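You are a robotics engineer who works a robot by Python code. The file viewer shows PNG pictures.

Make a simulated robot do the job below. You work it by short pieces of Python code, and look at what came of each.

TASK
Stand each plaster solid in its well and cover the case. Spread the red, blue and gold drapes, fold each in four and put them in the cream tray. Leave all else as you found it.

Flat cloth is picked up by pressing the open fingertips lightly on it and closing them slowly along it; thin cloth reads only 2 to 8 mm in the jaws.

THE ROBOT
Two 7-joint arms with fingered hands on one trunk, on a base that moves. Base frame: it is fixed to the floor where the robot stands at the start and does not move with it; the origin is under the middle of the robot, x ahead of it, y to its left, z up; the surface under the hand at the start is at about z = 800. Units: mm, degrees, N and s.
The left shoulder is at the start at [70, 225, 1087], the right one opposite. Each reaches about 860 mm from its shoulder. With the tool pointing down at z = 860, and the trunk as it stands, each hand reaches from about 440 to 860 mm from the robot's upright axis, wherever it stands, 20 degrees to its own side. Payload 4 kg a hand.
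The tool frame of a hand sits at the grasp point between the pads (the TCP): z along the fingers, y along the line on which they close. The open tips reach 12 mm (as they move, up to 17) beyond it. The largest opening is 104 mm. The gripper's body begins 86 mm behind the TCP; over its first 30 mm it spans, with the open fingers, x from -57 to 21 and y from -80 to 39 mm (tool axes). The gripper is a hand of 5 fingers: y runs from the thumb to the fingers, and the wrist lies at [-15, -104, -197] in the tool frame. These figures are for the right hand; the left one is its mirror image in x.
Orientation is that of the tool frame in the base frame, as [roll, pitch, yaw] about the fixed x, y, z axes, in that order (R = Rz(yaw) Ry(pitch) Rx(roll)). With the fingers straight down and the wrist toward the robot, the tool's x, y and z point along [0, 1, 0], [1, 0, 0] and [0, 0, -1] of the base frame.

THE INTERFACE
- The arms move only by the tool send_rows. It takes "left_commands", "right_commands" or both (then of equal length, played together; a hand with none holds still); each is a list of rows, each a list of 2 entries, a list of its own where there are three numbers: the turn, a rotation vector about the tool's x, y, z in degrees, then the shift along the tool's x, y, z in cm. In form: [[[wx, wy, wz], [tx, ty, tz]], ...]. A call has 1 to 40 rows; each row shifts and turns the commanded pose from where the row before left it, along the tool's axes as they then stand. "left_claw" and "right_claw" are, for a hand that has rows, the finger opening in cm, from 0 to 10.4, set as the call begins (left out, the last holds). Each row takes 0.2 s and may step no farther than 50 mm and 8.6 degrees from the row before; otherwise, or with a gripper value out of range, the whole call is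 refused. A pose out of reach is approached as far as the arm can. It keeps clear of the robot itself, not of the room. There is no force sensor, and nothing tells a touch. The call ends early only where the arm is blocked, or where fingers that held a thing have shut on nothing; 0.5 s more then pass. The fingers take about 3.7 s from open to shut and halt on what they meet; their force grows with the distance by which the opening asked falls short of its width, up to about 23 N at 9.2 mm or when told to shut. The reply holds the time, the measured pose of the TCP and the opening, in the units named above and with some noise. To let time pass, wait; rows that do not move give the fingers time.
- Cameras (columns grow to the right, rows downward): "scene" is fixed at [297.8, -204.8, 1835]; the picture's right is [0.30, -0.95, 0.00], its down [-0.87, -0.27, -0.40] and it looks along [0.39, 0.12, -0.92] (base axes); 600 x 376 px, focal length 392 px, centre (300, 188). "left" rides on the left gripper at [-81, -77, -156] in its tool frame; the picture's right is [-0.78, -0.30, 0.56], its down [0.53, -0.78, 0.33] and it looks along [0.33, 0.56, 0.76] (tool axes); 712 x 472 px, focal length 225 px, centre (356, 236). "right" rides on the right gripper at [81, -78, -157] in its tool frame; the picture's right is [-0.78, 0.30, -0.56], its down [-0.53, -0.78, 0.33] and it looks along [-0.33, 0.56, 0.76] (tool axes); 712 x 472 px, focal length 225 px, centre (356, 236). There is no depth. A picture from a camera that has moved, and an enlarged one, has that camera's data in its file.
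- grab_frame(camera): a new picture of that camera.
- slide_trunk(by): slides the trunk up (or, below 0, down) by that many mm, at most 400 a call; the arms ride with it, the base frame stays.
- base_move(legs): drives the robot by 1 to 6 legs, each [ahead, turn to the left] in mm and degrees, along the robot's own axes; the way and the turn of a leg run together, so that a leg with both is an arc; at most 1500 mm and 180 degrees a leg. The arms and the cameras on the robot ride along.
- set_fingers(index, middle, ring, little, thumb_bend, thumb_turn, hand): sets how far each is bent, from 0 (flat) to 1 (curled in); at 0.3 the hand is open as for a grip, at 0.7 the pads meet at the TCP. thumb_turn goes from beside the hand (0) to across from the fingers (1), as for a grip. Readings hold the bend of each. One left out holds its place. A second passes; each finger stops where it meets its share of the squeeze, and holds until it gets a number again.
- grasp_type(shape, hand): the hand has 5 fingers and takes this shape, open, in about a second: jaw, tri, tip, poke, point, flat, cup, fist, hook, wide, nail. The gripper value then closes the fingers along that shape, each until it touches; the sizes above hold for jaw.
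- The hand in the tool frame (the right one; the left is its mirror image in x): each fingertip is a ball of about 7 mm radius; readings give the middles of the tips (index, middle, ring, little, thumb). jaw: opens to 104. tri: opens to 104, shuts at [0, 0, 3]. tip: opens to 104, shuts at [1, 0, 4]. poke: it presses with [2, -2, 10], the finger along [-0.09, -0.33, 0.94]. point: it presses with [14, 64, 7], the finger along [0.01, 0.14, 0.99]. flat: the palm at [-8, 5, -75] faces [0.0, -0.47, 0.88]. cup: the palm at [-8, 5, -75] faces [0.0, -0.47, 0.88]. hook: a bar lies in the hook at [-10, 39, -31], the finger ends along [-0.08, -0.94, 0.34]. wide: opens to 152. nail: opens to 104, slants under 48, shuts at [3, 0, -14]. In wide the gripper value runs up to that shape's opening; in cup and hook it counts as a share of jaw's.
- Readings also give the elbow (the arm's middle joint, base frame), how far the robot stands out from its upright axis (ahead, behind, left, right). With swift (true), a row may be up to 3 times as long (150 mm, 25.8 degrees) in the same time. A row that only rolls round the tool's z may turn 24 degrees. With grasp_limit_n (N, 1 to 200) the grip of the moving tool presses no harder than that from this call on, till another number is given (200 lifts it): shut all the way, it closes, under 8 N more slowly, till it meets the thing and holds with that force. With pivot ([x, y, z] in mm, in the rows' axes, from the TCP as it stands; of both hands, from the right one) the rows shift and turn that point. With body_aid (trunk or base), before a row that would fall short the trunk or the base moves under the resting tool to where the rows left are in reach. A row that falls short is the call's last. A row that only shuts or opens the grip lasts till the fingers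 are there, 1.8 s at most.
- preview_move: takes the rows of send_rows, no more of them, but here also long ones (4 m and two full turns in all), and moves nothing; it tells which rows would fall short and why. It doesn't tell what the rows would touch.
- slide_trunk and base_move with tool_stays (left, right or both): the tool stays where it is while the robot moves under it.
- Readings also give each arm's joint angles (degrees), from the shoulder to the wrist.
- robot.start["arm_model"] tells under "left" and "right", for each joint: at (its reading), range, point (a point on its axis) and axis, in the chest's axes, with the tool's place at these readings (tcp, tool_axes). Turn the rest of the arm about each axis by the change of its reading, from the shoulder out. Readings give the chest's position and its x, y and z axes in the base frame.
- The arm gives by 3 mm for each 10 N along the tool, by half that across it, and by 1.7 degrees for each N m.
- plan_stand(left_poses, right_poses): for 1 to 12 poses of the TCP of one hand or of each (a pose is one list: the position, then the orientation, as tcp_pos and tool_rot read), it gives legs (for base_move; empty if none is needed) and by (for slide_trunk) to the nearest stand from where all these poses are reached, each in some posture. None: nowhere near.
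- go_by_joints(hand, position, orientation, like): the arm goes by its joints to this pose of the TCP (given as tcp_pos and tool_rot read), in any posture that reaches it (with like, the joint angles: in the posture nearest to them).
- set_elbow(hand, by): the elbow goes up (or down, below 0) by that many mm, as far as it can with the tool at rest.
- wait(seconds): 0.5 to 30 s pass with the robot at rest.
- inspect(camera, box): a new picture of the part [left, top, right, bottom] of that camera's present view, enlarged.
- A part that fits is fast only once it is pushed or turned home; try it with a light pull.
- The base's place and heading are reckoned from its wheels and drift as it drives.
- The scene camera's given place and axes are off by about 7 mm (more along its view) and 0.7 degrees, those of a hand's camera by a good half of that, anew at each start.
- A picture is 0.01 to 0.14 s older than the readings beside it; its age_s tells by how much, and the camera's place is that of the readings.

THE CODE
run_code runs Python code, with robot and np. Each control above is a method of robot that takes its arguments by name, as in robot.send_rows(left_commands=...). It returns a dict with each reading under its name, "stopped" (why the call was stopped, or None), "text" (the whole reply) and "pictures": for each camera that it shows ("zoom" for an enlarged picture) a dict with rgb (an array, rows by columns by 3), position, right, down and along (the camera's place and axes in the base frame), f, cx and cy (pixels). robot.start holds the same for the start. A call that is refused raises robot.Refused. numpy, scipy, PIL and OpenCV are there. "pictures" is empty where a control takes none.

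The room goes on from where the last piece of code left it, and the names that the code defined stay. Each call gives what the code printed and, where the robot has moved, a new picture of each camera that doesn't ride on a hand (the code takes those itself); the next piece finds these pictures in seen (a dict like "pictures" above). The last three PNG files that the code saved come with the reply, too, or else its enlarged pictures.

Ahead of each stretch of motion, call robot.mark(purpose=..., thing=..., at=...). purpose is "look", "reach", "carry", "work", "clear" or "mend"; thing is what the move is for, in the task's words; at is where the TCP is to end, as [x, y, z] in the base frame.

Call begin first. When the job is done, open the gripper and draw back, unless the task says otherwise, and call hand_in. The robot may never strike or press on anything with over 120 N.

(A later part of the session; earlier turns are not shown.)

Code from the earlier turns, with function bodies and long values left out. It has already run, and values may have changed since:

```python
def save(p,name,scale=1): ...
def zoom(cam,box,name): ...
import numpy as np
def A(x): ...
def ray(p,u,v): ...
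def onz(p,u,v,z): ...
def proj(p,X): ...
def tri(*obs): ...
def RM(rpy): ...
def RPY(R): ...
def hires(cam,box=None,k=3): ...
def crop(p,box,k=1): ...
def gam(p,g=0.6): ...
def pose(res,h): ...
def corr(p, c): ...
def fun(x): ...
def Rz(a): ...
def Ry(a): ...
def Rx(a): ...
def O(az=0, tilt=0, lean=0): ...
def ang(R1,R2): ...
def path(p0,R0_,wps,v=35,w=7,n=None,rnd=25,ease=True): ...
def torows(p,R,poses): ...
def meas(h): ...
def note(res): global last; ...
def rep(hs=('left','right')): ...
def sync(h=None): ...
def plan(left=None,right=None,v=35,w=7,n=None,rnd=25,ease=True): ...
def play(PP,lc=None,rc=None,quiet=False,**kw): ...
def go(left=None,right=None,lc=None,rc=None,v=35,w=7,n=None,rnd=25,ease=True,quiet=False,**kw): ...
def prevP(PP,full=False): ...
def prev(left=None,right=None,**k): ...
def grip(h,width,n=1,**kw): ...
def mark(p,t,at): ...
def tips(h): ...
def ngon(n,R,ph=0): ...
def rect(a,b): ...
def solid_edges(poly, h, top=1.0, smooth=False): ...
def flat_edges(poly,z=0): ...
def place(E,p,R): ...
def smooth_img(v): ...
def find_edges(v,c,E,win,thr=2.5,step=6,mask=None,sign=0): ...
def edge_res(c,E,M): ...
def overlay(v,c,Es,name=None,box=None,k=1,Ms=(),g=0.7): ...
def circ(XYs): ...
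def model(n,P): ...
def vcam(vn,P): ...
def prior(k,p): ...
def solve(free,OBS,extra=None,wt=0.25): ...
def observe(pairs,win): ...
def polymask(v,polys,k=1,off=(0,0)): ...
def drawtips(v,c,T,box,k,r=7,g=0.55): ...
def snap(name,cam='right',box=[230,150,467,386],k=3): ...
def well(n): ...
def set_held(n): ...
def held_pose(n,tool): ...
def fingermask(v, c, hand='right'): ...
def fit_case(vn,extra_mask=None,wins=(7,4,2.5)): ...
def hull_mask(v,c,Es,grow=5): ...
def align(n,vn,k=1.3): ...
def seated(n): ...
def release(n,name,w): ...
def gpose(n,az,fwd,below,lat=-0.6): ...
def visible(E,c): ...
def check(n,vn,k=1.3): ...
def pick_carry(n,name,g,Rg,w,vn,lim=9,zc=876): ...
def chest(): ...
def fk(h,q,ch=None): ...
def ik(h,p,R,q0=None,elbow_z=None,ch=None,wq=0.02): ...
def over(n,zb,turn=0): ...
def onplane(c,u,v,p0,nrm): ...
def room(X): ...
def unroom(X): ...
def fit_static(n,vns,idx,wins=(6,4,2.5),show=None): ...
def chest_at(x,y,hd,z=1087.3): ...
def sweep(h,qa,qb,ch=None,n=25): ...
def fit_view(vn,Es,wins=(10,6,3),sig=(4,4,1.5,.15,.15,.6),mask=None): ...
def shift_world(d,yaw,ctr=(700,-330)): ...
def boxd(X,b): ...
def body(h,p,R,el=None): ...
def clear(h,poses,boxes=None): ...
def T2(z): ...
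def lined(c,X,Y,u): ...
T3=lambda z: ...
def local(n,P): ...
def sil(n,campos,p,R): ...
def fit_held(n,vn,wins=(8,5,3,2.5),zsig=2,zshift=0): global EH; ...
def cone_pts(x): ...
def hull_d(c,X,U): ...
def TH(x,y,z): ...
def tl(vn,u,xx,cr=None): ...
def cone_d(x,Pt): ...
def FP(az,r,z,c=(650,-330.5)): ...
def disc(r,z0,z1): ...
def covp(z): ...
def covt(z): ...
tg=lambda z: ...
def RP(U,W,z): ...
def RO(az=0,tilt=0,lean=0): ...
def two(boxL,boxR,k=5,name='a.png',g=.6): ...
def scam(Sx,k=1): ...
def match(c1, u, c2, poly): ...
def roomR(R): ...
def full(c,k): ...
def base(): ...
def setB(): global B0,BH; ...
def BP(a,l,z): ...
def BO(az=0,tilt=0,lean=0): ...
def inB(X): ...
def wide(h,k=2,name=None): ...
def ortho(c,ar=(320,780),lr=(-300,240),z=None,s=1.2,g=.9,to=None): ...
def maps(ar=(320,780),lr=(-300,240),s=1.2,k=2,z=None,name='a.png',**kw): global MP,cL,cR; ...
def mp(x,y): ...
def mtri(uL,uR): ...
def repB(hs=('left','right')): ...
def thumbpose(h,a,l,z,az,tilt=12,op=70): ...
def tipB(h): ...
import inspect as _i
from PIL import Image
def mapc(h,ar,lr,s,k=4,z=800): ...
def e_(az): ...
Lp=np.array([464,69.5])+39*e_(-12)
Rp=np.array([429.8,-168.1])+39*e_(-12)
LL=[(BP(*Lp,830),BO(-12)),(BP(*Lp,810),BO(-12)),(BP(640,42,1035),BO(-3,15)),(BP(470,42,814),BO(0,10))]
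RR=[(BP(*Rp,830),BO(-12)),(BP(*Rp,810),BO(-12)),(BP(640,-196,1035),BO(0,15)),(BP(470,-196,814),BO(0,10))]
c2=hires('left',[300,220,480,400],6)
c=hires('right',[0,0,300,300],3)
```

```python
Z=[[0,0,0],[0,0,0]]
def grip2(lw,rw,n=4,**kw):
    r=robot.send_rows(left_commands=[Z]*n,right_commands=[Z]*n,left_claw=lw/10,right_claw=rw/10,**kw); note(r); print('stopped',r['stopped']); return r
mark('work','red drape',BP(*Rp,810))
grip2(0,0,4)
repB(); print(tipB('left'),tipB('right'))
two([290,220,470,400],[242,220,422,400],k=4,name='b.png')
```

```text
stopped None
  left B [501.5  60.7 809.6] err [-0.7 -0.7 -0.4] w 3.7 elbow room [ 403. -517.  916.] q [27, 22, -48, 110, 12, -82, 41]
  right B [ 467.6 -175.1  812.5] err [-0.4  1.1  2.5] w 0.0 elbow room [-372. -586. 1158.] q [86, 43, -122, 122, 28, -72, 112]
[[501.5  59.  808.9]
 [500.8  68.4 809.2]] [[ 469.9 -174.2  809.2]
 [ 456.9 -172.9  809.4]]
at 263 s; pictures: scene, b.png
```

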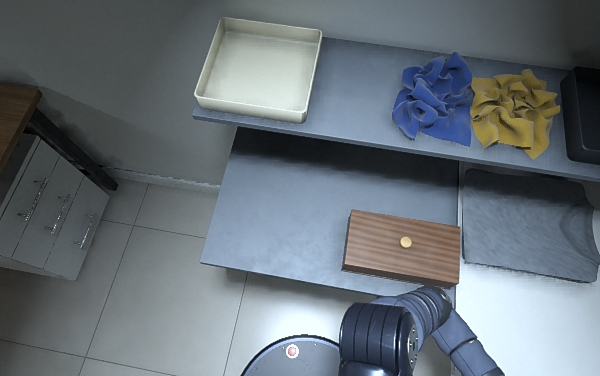

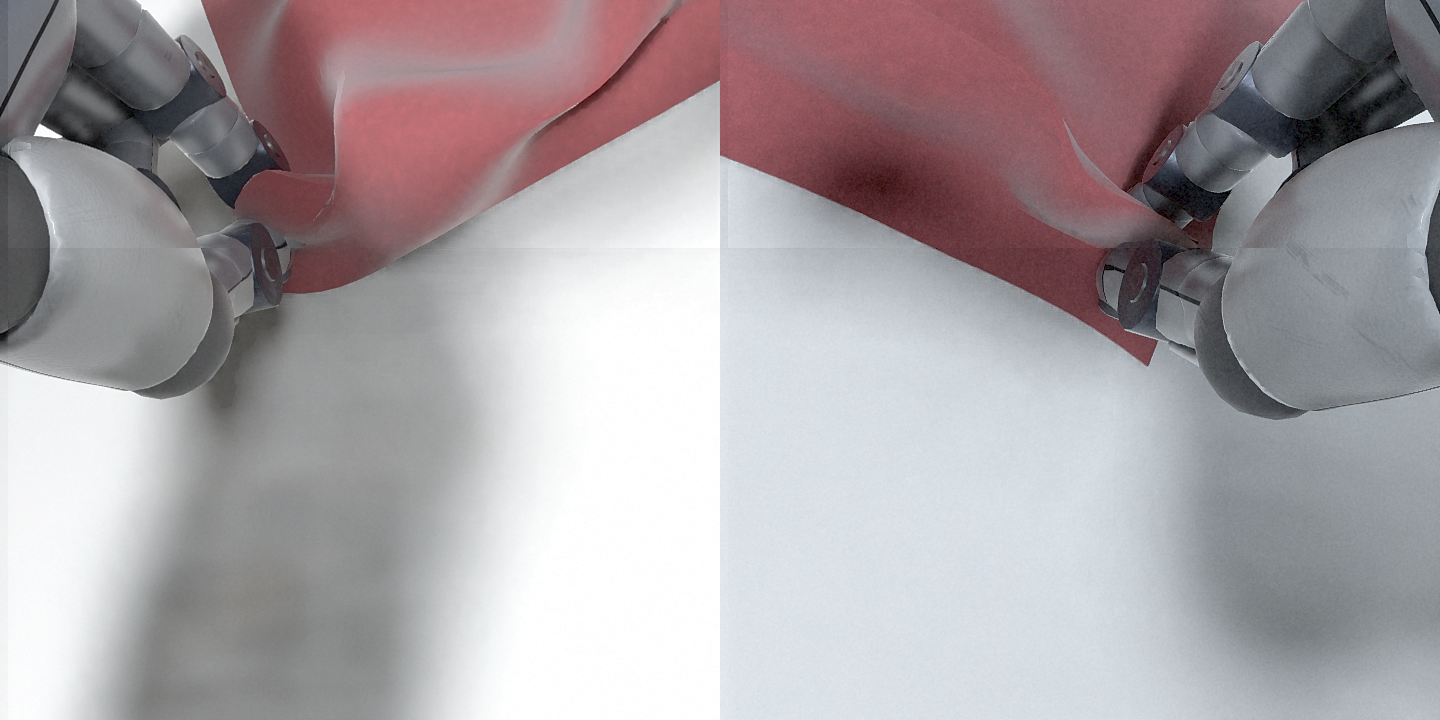

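```python
mark('work','red drape',BP(640,-196,1035))
go(left=[(BP(505,60,850),BO(-12,2))],right=[(BP(474,-177,850),BO(-12,2))],v=12)
repB(); print(tipB('left'),tipB('right'))
two([260,180,500,420],[212,180,452,420],k=3,name='b.png')
```

```text
t 265.5 stopped: None
  left [ 218.9 -766.8  848.9] err [-1.1  0.4 -1.1] 0.2 w 3.7 elb [465.0, -472.0, 924.0] q [29, 21, -46, 114, 12, -86, 40]
  right [ -19.2 -758.5  848.5] err [-0.3 -0.  -1.5] 0.3 w 0.0 elb [-301.0, -626.0, 1178.0] q [90, 45, -121, 125, 30, -75, 111]
  left B [504.5  59.  848.9] err [-0.5 -1.  -1.1] w 3.7 elbow room [ 401. -528.  924.] q [29, 21, -46, 114, 12, -86, 40]
  right B [ 474.  -177.3  848.5] err [-0.  -0.3 -1.5] w 0.0 elbow room [-379. -582. 1178.] q [90, 45, -121, 125, 30, -75, 111]
[[504.5  57.4 848.2]
 [503.9  66.7 848.4]] [[ 476.4 -176.5  845.3]
 [ 463.4 -175.2  845. ]]
at 266 s; pictures: scene, b.png
```

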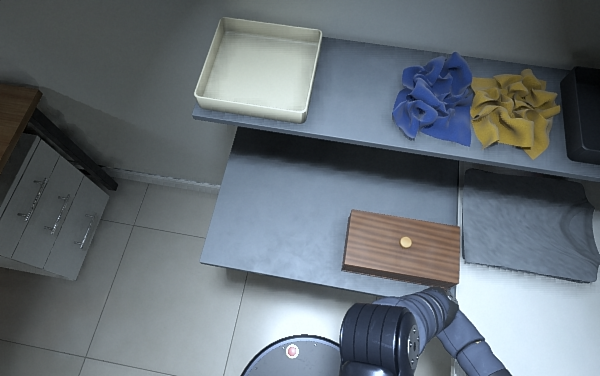

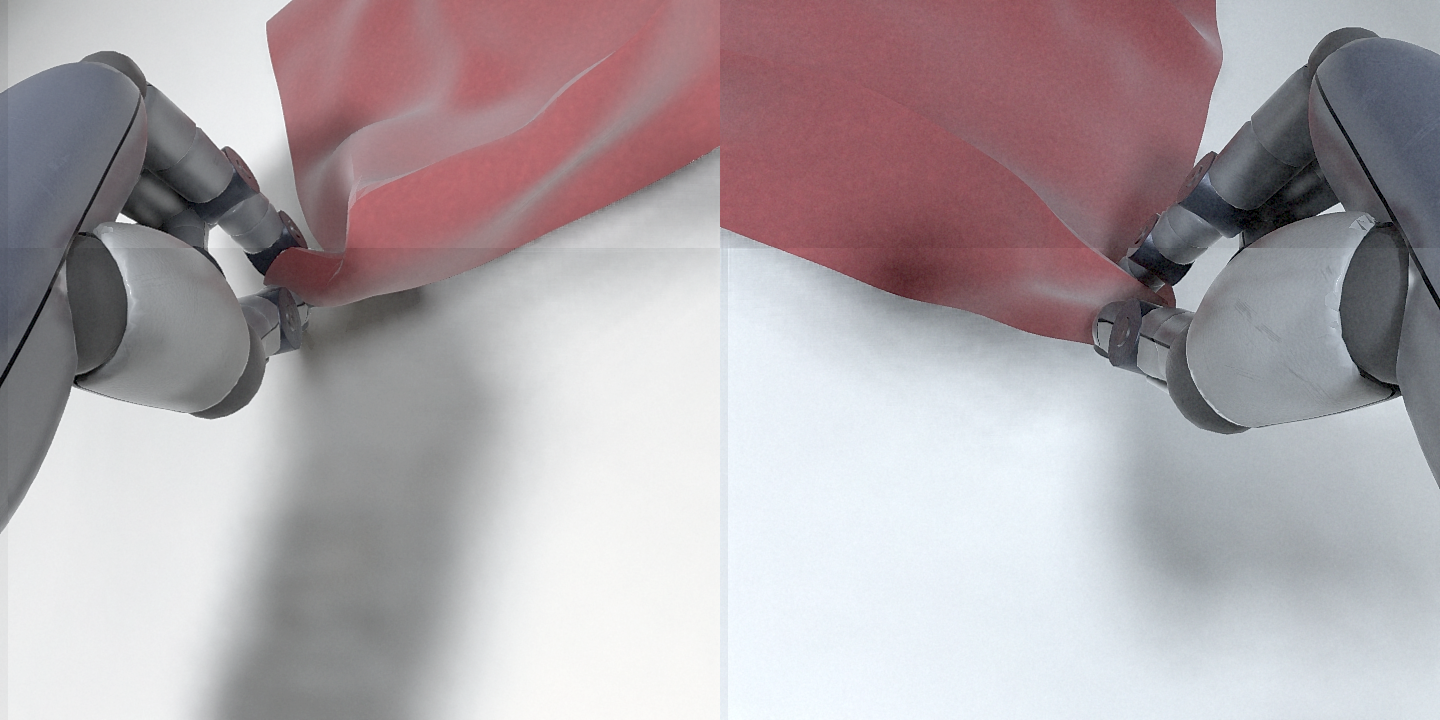

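```python
PP=plan(left=[(BP(560,52,940),BO(-8,6)),(BP(640,41,1045),BO(-3,12))],right=[(BP(545,-184,940),BO(-6,6)),(BP(640,-195,1045),BO(0,12))],v=20,rnd=40)
play(PP)
repB()
def raw(name='b.png',g=0.7):
    a=robot.grab_frame(camera='left')['pictures']['left']['rgb']; b=robot.grab_frame(camera='right')['pictures']['right']['rgb']
    im=np.hstack([a,b]).astype(float)/255
    Image.fromarray((255*im**g).astype(np.uint8)).save(name)
raw()
```

```text
t 269.0 stopped: None
  left [ 213.  -902.6 1044. ] err [-0.7  0.7 -1. ] 0.3 w 3.7 elb [429.0, -604.0, 1044.0] q [61, 13, -46, 96, 20, -94, 44]
  right [ -21.2 -925.2 1043.3] err [ 0.1  0.3 -1.7] 0.2 w 0.0 elb [-303.0, -613.0, 1265.0] q [110, 45, -112, 103, 55, -57, 73]
  left B [ 639.2   40.4 1044. ] err [-0.8 -0.6 -1. ] w 3.7 elbow room [ 348. -654. 1044.] q [61, 13, -46, 96, 20, -94, 44]
  right B [ 639.8 -194.9 1043.3] err [-0.2  0.1 -1.7] w 0.0 elbow room [-379. -569. 1265.] q [110, 45, -112, 103, 55, -57, 73]
at 269 s; pictures: scene, b.png
```

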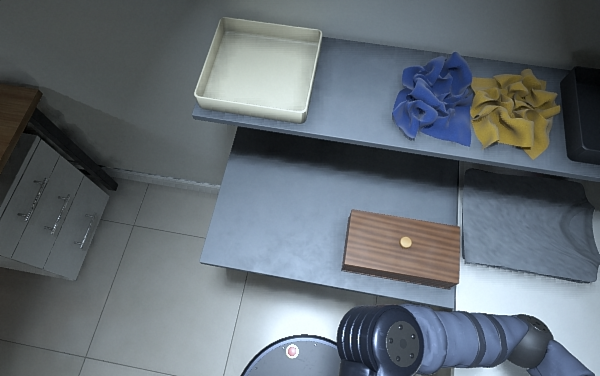

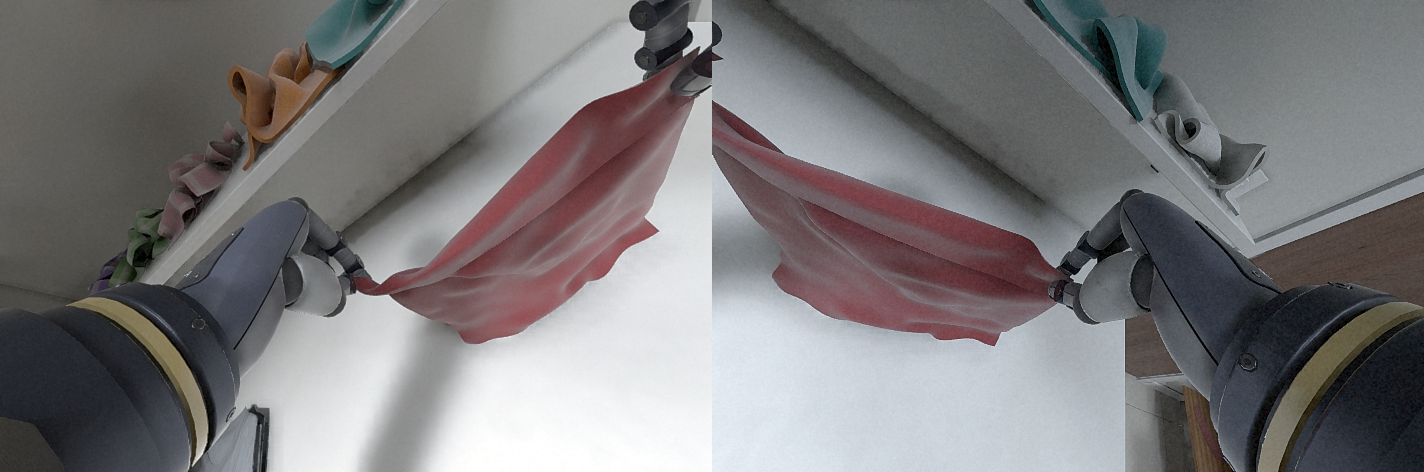

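```python
cl=hires('left',[380,150,712,400],3); cr=hires('right',[0,180,360,400],3)
save(gam(cl,0.7),'b.png'); save(gam(cr,0.7),'c.png')
fl=robot.grab_frame(camera='left')['pictures']['left']; fr=robot.grab_frame(camera='right')['pictures']['right']
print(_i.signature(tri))
def tri2(cA,uA,cB,uB):
    def ray(c,u):
        d=np.array(c['along'])+np.array(c['right'])*(u[0]-c['cx'])/c['f']+np.array(c['down'])*(u[1]-c['cy'])/c['f']
        return np.array(c['position'],float),d/np.linalg.norm(d)
    o1,d1=ray(cA,uA);o2,d2=ray(cB,uB)
    t=np.linalg.lstsq(np.c_[d1,-d2],o2-o1,rcond=None)[0]
    P1=o1+t[0]*d1;P2=o2+t[1]*d2
    return np.round(inB((P1+P2)/2),1),round(float(np.linalg.norm(P1-P2)),1)
print(tri2(fl,(659,231),fr,(283,346)),tri2(fl,(470,343),fr,(63,280)))
```

```text
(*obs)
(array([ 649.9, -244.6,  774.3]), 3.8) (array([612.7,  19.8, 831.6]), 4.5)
at 270 s; pictures: b.png, c.png
```

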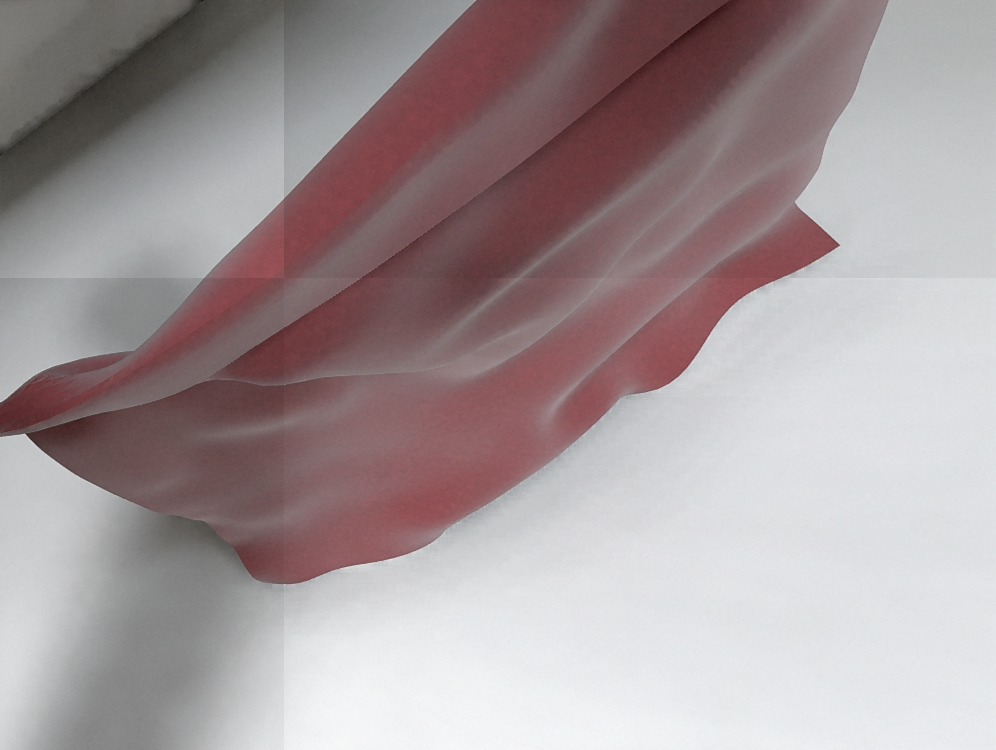

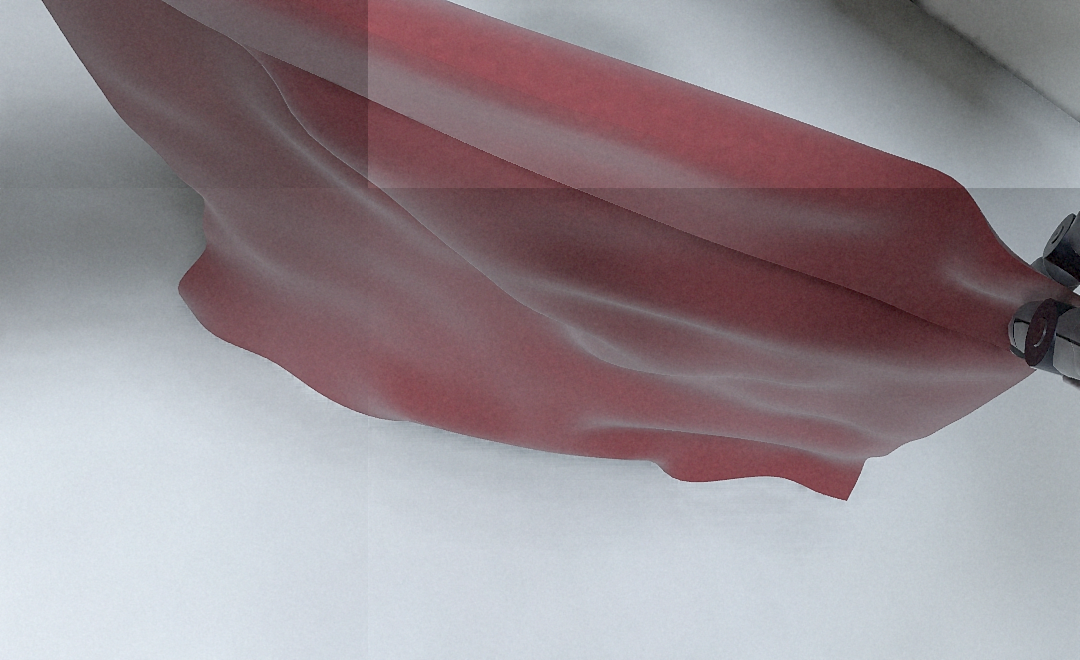

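```python
print(tri2(cl,(840,245),cr,(848,499)),tri2(cl,(275,582),cr,(180,290)),tri2(cl,(796,203),cr,(866,459)),tri2(cl,(622,396),cr,(655,462)))
print(inB(cl['position']),inB(cr['position']),inB(fl['position']),inB(fr['position']))
print(inB(onz(cl,(840,245),800)) if True else 0, inB(onz(cr,(848,499),800)))
```

```text
(array([ 648.7, -244. ,  775.3]), 3.3) (array([608.1,  15.9, 851.2]), 0.7) (array([ 663.4, -237.9,  798.7]), 2.2) (array([ 629.7, -142.9,  785.2]), 5.2)
[ 528.7  -33.6 1179.9] [ 532.  -113.1 1181.5] [ 528.7  -33.6 1179.9] [ 532.  -113.1 1181.5]
Traceback (most recent call last):
  File "code130", line 3, in <module>
    print(inB(onz(cl,(840,245),800)) if True else 0, inB(onz(cr,(848,499),800)))
              ~~~^^^^^^^^^^^^^^^^^^
TypeError: onz() missing 1 required positional argument: 'z'
at 270 s; pictures: none, as the robot has not moved
```

```python
LL=[(BP(668,41,1087),BO(-3,20)),(BP(640,41,1058),BO(-3,20)),(BP(520,41,935),BO(-3,20)),(BP(405,41,818),BO(-3,18))]
RR=[(BP(668,-195,1087),BO(0,20)),(BP(640,-195,1058),BO(0,20)),(BP(520,-195,935),BO(0,20)),(BP(405,-195,818),BO(0,18))]
clear('left',LL);clear('right',RR)
prevP(plan(left=LL,right=RR,v=25,rnd=1))
go(left=LL[:1],right=RR[:1],v=14)
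raw()
```

```text
clearance left {'shelf': (218, 2), 'tray': (491, 2), 'shelf2': (18, 0), 'cover': (110, 2)}
clearance right {'shelf': (708, 2), 'tray': (833, 3), 'shelf2': (29, 0), 'cover': (515, 3)}
preview 20 rows: every row is in reach
t 271.3 stopped: None
  left [ 215.9 -931.2 1086.5] err [-0.4  0.  -0.5] 0.4 w 3.7 elb [428.0, -611.0, 1060.0] q [64, 12, -46, 94, 16, -89, 43]
  right [ -17.9 -953.1 1085.9] err [ 0.8  0.2 -1.1] 0.3 w 0.0 elb [-302.0, -612.0, 1272.0] q [112, 45, -111, 102, 49, -55, 75]
at 271 s; pictures: scene, b.png
```

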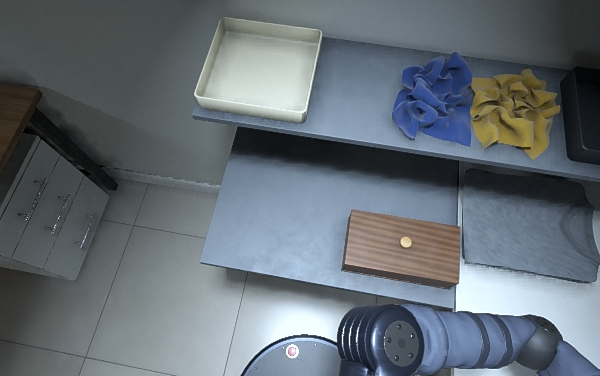

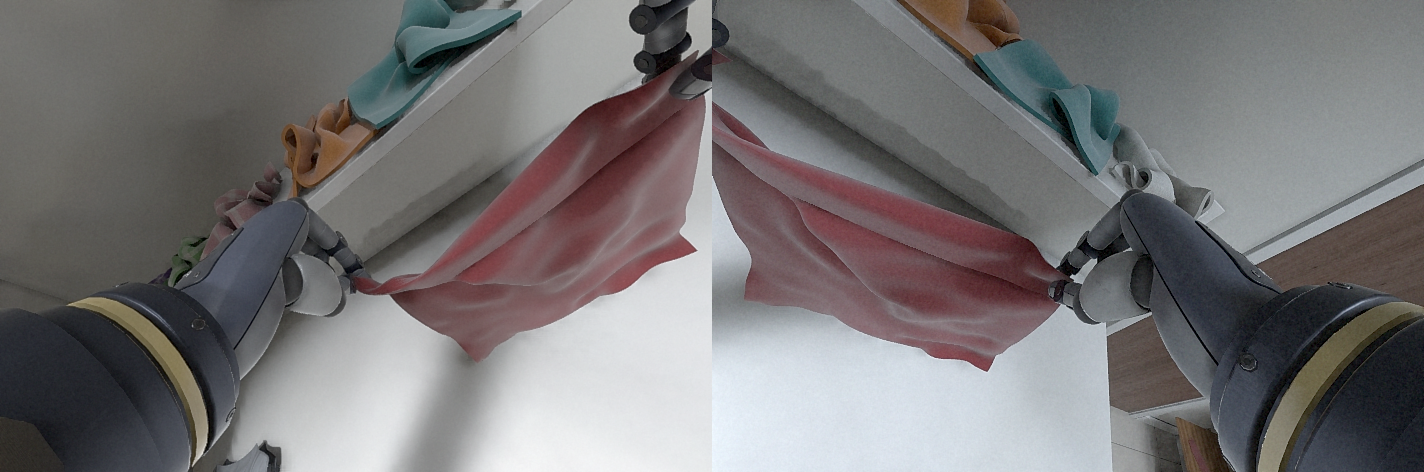

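```python
cl=hires('left',[380,170,712,400],3); cr=hires('right',[0,200,360,400],3)
save(gam(cl,0.7),'b.png'); save(gam(cr,0.7),'c.png')
```

```text
at 272 s; pictures: b.png, c.png
```

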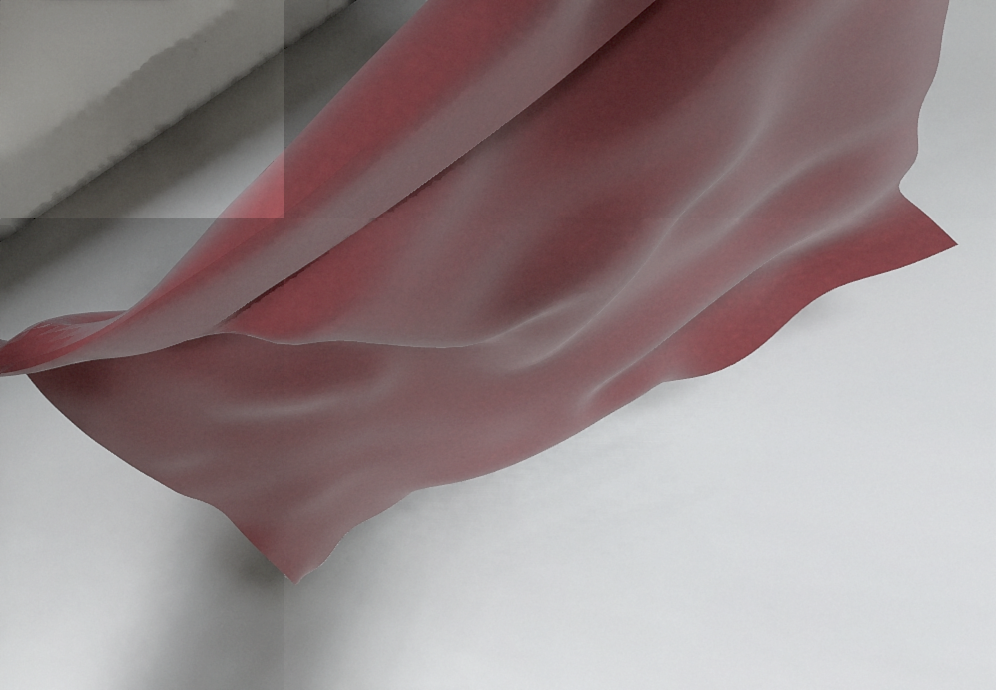

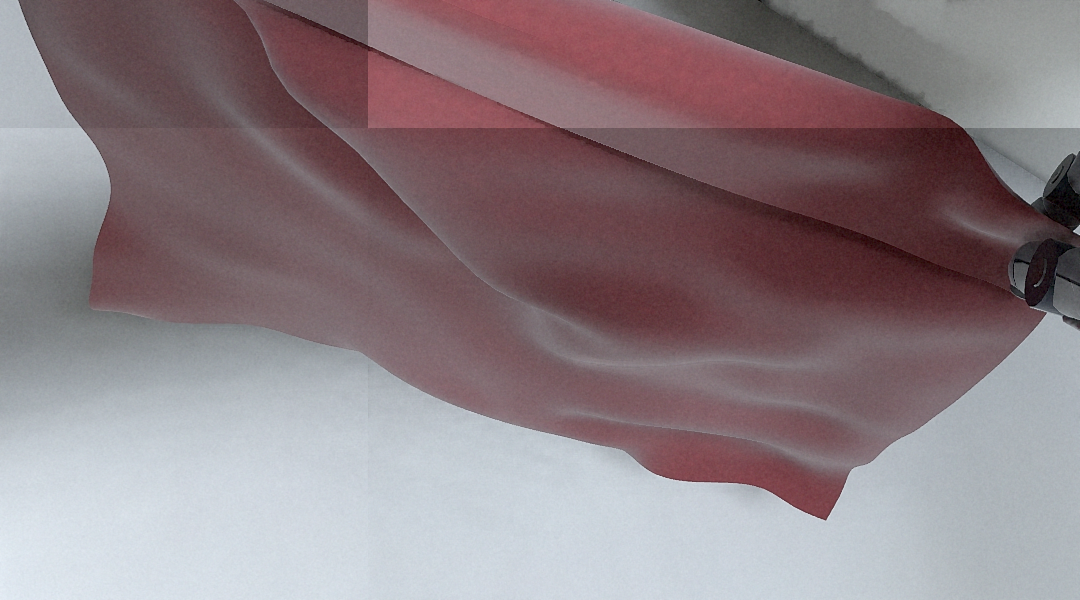

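```python
print(tri2(cl,(958,244),cr,(826,520)),tri2(cl,(296,583),cr,(90,306)),tri2(cl,(900,187),cr,(850,470)),tri2(cl,(662,383),cr,(625,450)),tri2(cl,(412,492),cr,(360,351)))
def onzB(c,u,z=800):
    d=np.array(c['along'])+np.array(c['right'])*(u[0]-c['cx'])/c['f']+np.array(c['down'])*(u[1]-c['cy'])/c['f']
    o=np.array(c['position'],float); return np.round(inB(o+d*(z-o[2])/d[2]),1)
for z in (800,820,840): print(onzB(cl,(958,244),z),onzB(cr,(826,520),z),onzB(cl,(296,583),z),onzB(cr,(90,306),z))
```

```text
(array([ 675.6, -246.6,  820.6]), 4.8) (array([644.3,  21.9, 869.8]), 6.3) (array([ 690.1, -240.4,  849.2]), 4.4) (array([ 673.2, -142.2,  822.7]), 5.1) (array([666.6, -36.8, 844.4]), 5.6)
[ 685.6 -258.2  800. ] [ 680.1 -253.7  800. ] [670.3  33.8 800. ] [661.9  49.  800. ]
[ 678.4 -247.1  820. ] [ 673.2 -246.8  820. ] [663.8  30.5 820. ] [655.9  41.  820. ]
[ 671.1 -235.9  840. ] [ 666.4 -239.9  840. ] [657.3  27.3 840. ] [650.  33. 840.]
at 272 s; pictures: none, as the robot has not moved
```

```python
import time
def simlay(profiles,L=265.,c=13.,mu=0.3,kink=45.,damp=0.5,z0=286.,N=27,dt=2e-4,T=2.4,sk=(2,3,4)):
    # batch over profiles: each = list of (da,dz) rows; explicit springs, mm units
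    g=9810.; ds=L/(N-1); B=g*c**3; K=len(profiles)
    th0=np.zeros(N-2)
    for k in sk: th0[N-2-k]=np.radians(kink)/len(sk)
    X=np.zeros((K,N,2)); X[:,:,1]=z0-np.arange(N)*ds; V=np.zeros_like(X)
    n=int(T/dt); t=np.arange(n)*dt; H=np.zeros((K,n,2))
    for i,p in enumerate(profiles):
        P=np.vstack([[0,0],np.cumsum(np.array(p,float),0)]); tt=0.5+np.arange(len(P))*0.2
        for d in (0,1):
            y=np.interp(t,tt,P[:,d]); w=np.hanning(int(0.2/dt)); w/=w.sum()
            H[i,:,d]=np.convolve(np.r_[np.zeros(len(w)),y,np.full(len(w),y[-1])],w,'same')[len(w):-len(w)]
    H[:,:,1]+=z0; ks=0.15/dt**2
    for s in range(n):
        E=X[:,1:]-X[:,:-1]; ln=np.linalg.norm(E,axis=2); Tn=E/ln[...,None]; Nn=np.stack([-Tn[...,1],Tn[...,0]],-1)
        dv=((V[:,1:]-V[:,:-1])*Tn).sum(2); f=(ks*(ln-ds)+0.1/dt*dv)[...,None]*Tn
        A_=np.zeros_like(X); A_[:,:-1]+=f; A_[:,1:]-=f
        th=np.arctan2(Tn[:,:-1,0]*Tn[:,1:,1]-Tn[:,:-1,1]*Tn[:,1:,0],(Tn[:,:-1]*Tn[:,1:]).sum(2))
        om=((V[:,1:]-V[:,:-1])*Nn).sum(2)/ds
        M=B/ds*((th+th0)+0.004*(om[:,1:]-om[:,:-1]))/ds/ds
        A_[:,2:]-=M[...,None]*Nn[:,1:]; A_[:,1:-1]+=M[...,None]*(Nn[:,1:]+Nn[:,:-1]); A_[:,:-2]-=M[...,None]*Nn[:,:-1]
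        A_[...,1]-=g; A_-=V*(damp if t[s]>0.5 else 15)
        V+=A_*dt
        pen=(X[...,1]+V[...,1]*dt<0); jn=np.where(pen,-X[...,1]/dt-V[...,1],0); V[...,1]+=jn
        V[...,0]-=np.sign(V[...,0])*np.minimum(np.abs(V[...,0]),mu*jn)
        X+=V*dt; X[:,0]=H[:,s]; V[:,0]=(H[:,s]-H[:,max(s-1,0)])/dt
        if abs(t[s]-0.499)<dt/2: tip0=X[0,-1].copy(),np.degrees(np.arctan2(-Tn[0,-1,0],-Tn[0,-1,1]))
    return X,tip0
profs=[[(-35,-35)]*7+[(-20,-20)],
[(-48,-10),(-44,-22),(-35,-35),(-33,-37),(-33,-37),(-30,-40),(-25,-43),(-20,-44)],
[(-60,-10),(-60,-45),(-55,-60),(-45,-60),(-30,-50),(-15,-30),(-5,-14)],
[(-90,-15),(-80,-70),(-55,-90),(-30,-60),(-15,-34)],
[(-100,-40),(-90,-100),(-55,-90),(-25,-39)],
[(-20,-20),(-90,-25),(-80,-80),(-50,-90),(-30,-54)],
[(0,-25),(-80,-20),(-80,-70),(-60,-90),(-50,-64)],
[(0,-25),(-48,-10),(-45,-20),(-40,-30),(-35,-35),(-33,-37),(-30,-40),(-20,-45)]]
t0=time.time()
for mu in (0.25,0.5):
  for kink in (45,75):
    X,tip0=simlay(profs,mu=mu,kink=kink)
    print(mu,kink,np.round(tip0[0]),round(tip0[1]),[(int(x[-1,0]),int(x[:,0].max()-x[-1,0])) for x in X])
print(time.time()-t0)
```

```text
0.25 45 [-2. 18.] 6 [(-5, 0), (-96, 0), (-100, 0), (-129, 0), (-85, 0), (-94, 0), (-72, 0), (-77, 0)]
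0.25 75 [-3. 18.] 10 [(-32, 8), (-94, 0), (-99, 0), (-129, 0), (-85, 0), (-93, 0), (-70, 0), (-75, 0)]
0.5 45 [-2. 18.] 6 [(-5, 0), (-82, 0), (-79, 0), (-99, 0), (-56, 0), (-66, 0), (-46, 0), (-60, 0)]
0.5 75 [-3. 18.] 10 [(-5, 0), (-80, 0), (-78, 0), (-99, 0), (-56, 0), (-64, 0), (-46, 0), (-59, 0)]
4.069826364517212
at 272 s; pictures: none, as the robot has not moved
```

```python
profs=[[(-35,-35)]*7+[(-20,-20)],
[(0,-18),(-25,-8),(-25,-8),(-25,-20)]+[(-28,-31)]*7,
[(0,-18),(-35,-5),(-35,-20),(-35,-35)]+[(-28,-33)]*6,
[(0,-25),(-48,-10),(-45,-20),(-35,-35),(-30,-38),(-30,-38),(-30,-40),(-25,-35),(-20,-28)],
[(0,-15),(-48,-10),(-40,-30),(-30,-40),(-30,-40),(-30,-40),(-30,-40),(-30,-30),(-25,-24)],
[(-40,-10),(-35,-35),(-30,-40),(-30,-40),(-30,-40),(-30,-40),(-35,-35),(-35,-29)],
[(0,-20),(-70,-15),(-50,-50),(-35,-50),(-35,-45),(-30,-40),(-25,-30),(-20,-19)],
[(0,-20),(-100,-25),(-60,-70),(-40,-60),(-30,-50),(-25,-30),(-10,-14)]]
for c_,kink in ((18,75),(22,60),(22,90),(16,110)):
  for mu in (0.25,0.5):
    X,tip0=simlay(profs,c=c_,mu=mu,kink=kink,T=3.2,dt=1.5e-4)
    print(c_,mu,kink,np.round(tip0[0]),round(tip0[1]),[(int(x[-1,0]),int(x[:,0].max()-x[-1,0])) for x in X])
```

```text
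18 0.25 75 [-6. 20.] 21 [(-54, 19), (-26, 0), (-36, 0), (-57, 0), (-49, 0), (-43, 0), (-55, 0), (-83, 0)]
18 0.5 75 [-6. 20.] 21 [(-6, 0), (-18, 0), (-25, 0), (-50, 0), (-37, 0), (-32, 0), (-38, 0), (-58, 0)]
22 0.25 60 [-7. 21.] 24 [(-11, 0), (-25, 0), (-33, 0), (-56, 0), (-46, 0), (-38, 0), (-52, 0), (-79, 0)]
22 0.5 60 [-7. 21.] 24 [(-5, 0), (-21, 0), (-23, 0), (-46, 0), (-35, 0), (-30, 0), (-37, 0), (-56, 0)]
22 0.25 90 [-10.  23.] 36 [(-56, 19), (-96, 22), (-82, 26), (-88, 24), (-42, 0), (-35, 0), (-50, 0), (-78, 0)]
22 0.5 90 [-10.  23.] 36 [(-5, 0), (-15, 0), (-22, 0), (-39, 0), (-31, 0), (-30, 0), (-37, 0), (-57, 0)]
16 0.25 110 [-7. 21.] 24 [(-57, 20), (-92, 21), (-36, 0), (-96, 20), (-50, 0), (-43, 0), (-55, 0), (-85, 0)]
16 0.5 110 [-7. 21.] 24 [(-5, 0), (-16, 0), (-25, 0), (-49, 0), (-38, 0), (-32, 0), (-39, 0), (-59, 0)]
at 272 s; pictures: none, as the robot has not moved
```

```python
print(type(PP),{k:(type(v),len(v),v[0]) for k,v in PP.items()} if isinstance(PP,dict) else PP[0][:1])
rows=[(-40,-10),(-35,-35),(-29,-40),(-29,-40),(-29,-40),(-29,-40),(-38,-31),(-35,-22),(-17,-10)]
C=np.array([668,1087.])+np.cumsum(np.array(rows,float),0)
PL=[(BP(a,41,z),BO(-3,20-6*i/8)) for i,(a,z) in enumerate(C)]; PR=[(BP(a,-195,z),BO(0,20-6*i/8)) for i,(a,z) in enumerate(C)]
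print(C[-1]); clear('left',PL[2:]); prevP({'left':PL,'right':PR})
```

```text
<class 'dict'> {'left': (<class 'list'>, 15, (array([ 219.8, -770.5,  855.4]), array([[ 1. , -0.1, -0. ],
       [-0.1, -1. , -0. ],
       [ 0. ,  0. , -1. ]]))), 'right': (<class 'list'>, 15, (array([ -18.9, -762.7,  855.4]), array([[ 1. , -0.1, -0. ],
       [-0.1, -1. , -0. ],
       [ 0. ,  0. , -1. ]])))}
[387. 819.]
clearance left {'shelf': (211, 2), 'tray': (492, 3), 'shelf2': (135, 0), 'cover': (125, 2)}
preview 9 rows: every row is in reach
at 272 s; pictures: scene
```

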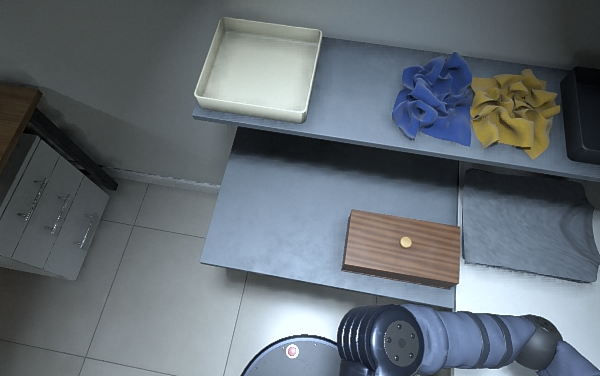

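```python
mark('work','red drape',PR[-1][0])
play({'left':PL,'right':PR})
repB(); maps(ar=(300,720),lr=(-280,140),s=1.5); raw()
```

```text
t 274.3 stopped: None
  left [ 189.8 -650.4  817.9] err [-0.2  1.1 -1.1] 0.1 w 3.7 elb [489.0, -420.0, 909.0] q [21, 28, -72, 130, -20, -92, 70]
  right [ -45.7 -673.2  818. ] err [-0.7  0.4 -1. ] 0.1 w 0.0 elb [-356.0, -560.0, 1110.0] q [69, 58, -123, 139, -10, -80, 109]
  left B [385.9  40.9 817.9] err [-1.1 -0.1 -1.1] w 3.7 elbow room [ 431. -479.  909.] q [21, 28, -72, 130, -20, -92, 70]
  right B [ 386.6 -195.7  818. ] err [-0.4 -0.7 -1. ] w 0.0 elbow room [-425. -510. 1110.] q [69, 58, -123, 139, -10, -80, 109]
at 274 s; pictures: scene, a.png, b.png
```

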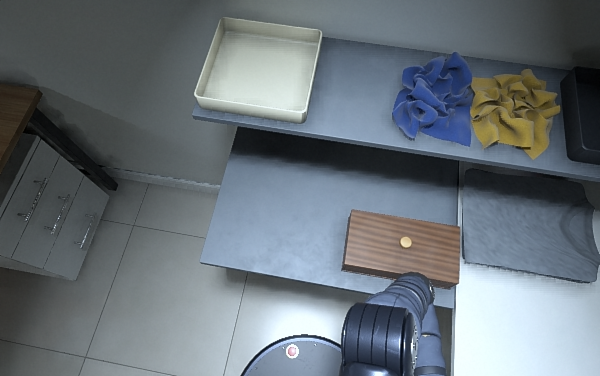

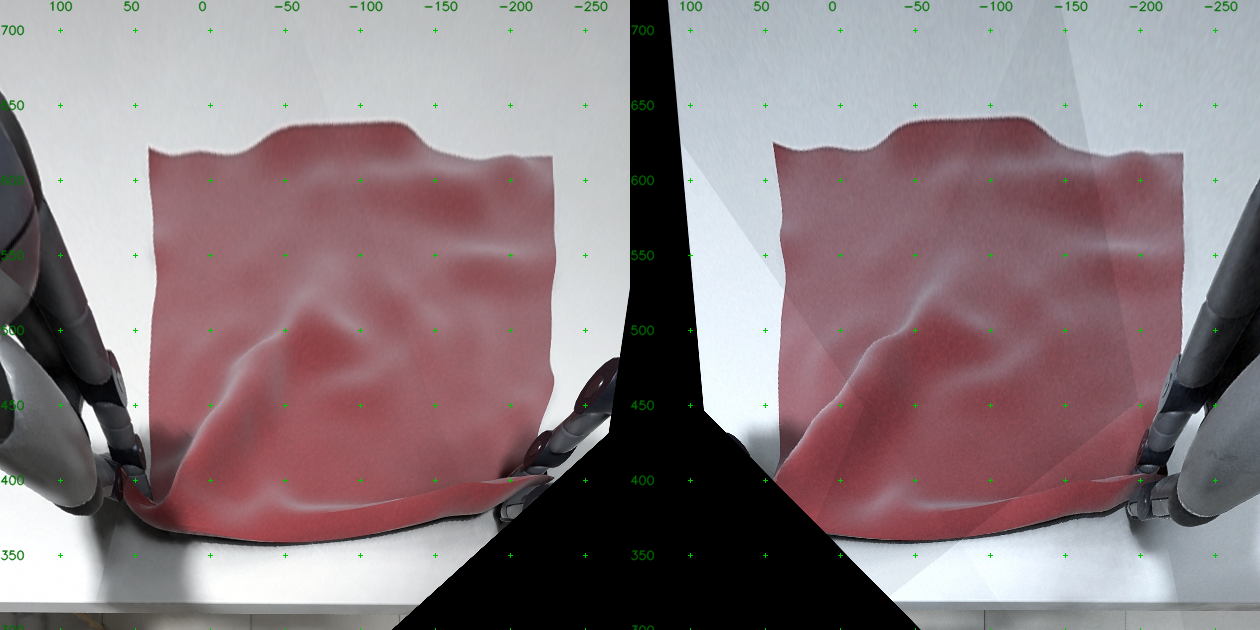

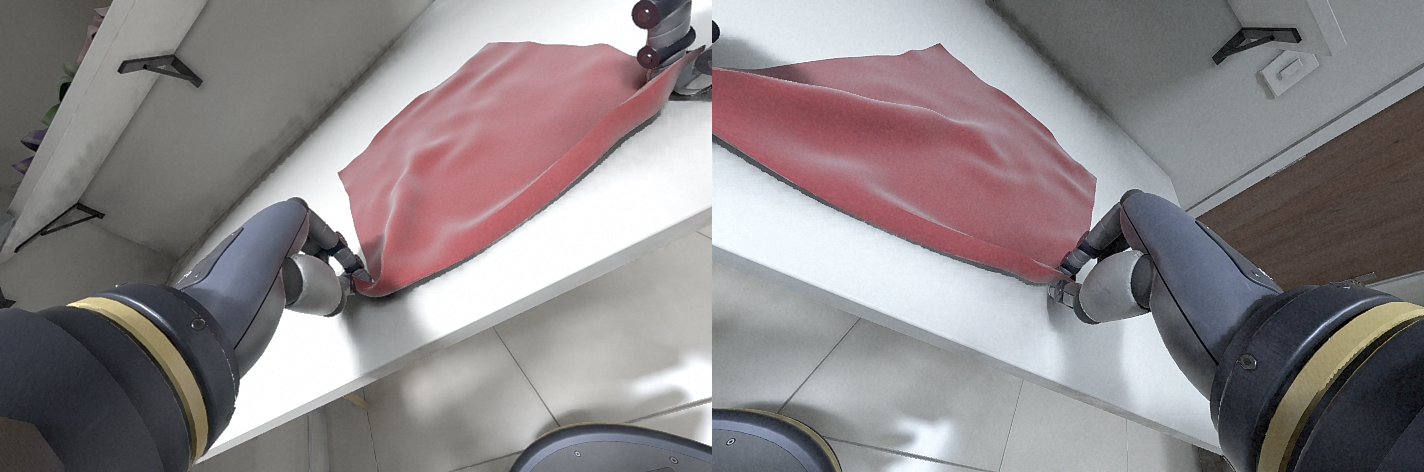

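```python
cl=hires('left',[320,200,480,340],6); cr=hires('right',[240,200,400,340],6)
Image.fromarray(np.hstack([gam(cl,0.7)['rgb'],gam(cr,0.7)['rgb']])).save('b.png')
c3=hires('left',[580,0,712,130],6); save(gam(c3,0.7),'c.png')
print(tipB('left'),tipB('right'))
```

```text
[[380.4  37.3 818. ]
 [389.   50.  822.1]] [[ 389.4 -194.4  815.3]
 [ 376.7 -195.8  812.4]]
at 274 s; pictures: b.png, c.png
```

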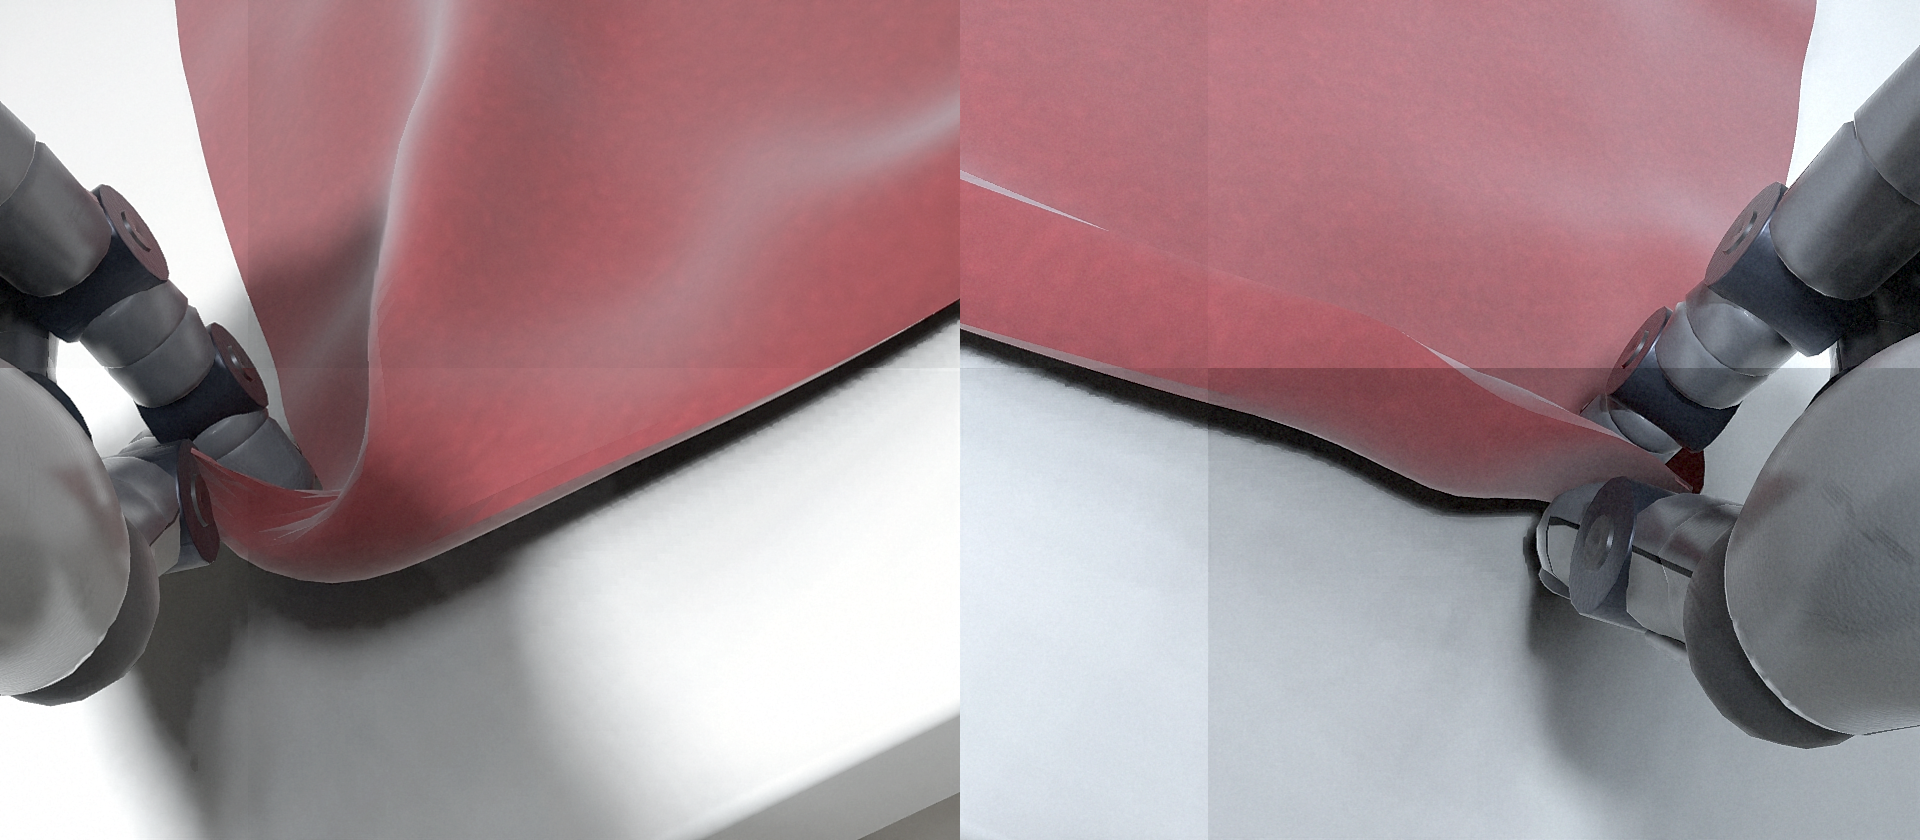

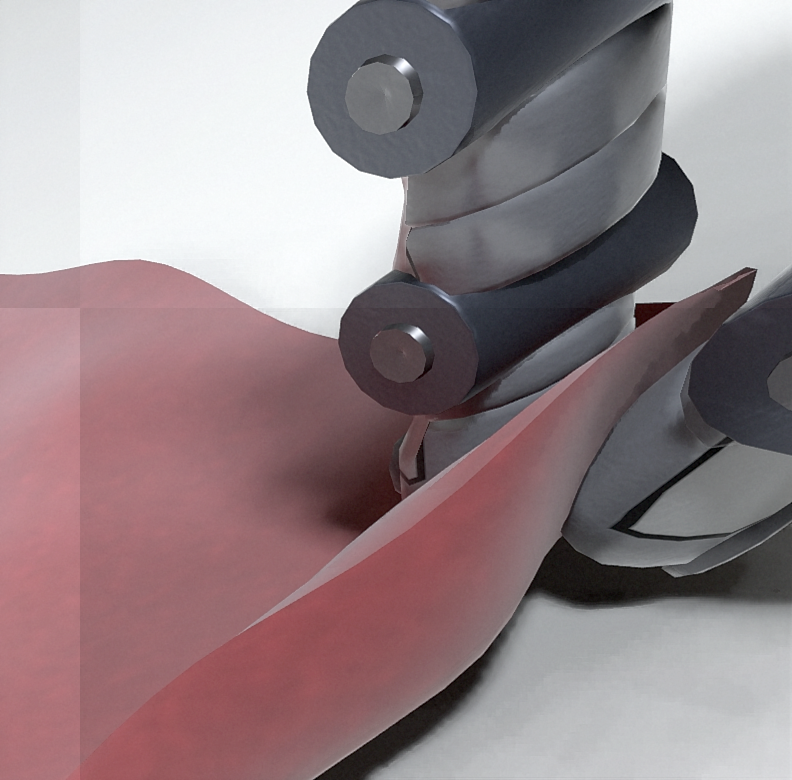

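```python
mark('work','red drape',BP(400,-198,818))
go(left=[(BP(378,44,852),BO(-3,12))],right=[(BP(378,-198,852),BO(0,12))],v=16)
cl=hires('left',[320,60,712,360],3); cr=hires('right',[0,60,400,360],3)
save(gam(cl,0.7),'b.png'); save(gam(cr,0.7),'c.png'); repB()
```

```text
t 275.7 stopped: None
  left [ 191.6 -641.6  851.3] err [-0.5  0.6 -0.7] 0.2 w 3.7 elb [482.0, -429.0, 909.0] q [23, 26, -70, 135, -16, -99, 66]
  right [ -48.4 -665.8  848.1] err [ 0.4 -0.9 -3.9] 0.0 w 0.0 elb [-368.0, -551.0, 1126.0] q [73, 61, -121, 144, -4, -80, 105]
  left B [377.3  43.5 851.3] err [-0.7 -0.5 -0.7] w 3.7 elbow room [ 423. -487.  909.] q [23, 26, -70, 135, -16, -99, 66]
  right B [ 378.9 -197.7  848.1] err [ 0.9  0.3 -3.9] w 0.0 elbow room [-435. -499. 1126.] q [73, 61, -121, 144, -4, -80, 105]
at 276 s; pictures: scene, b.png, c.png
```

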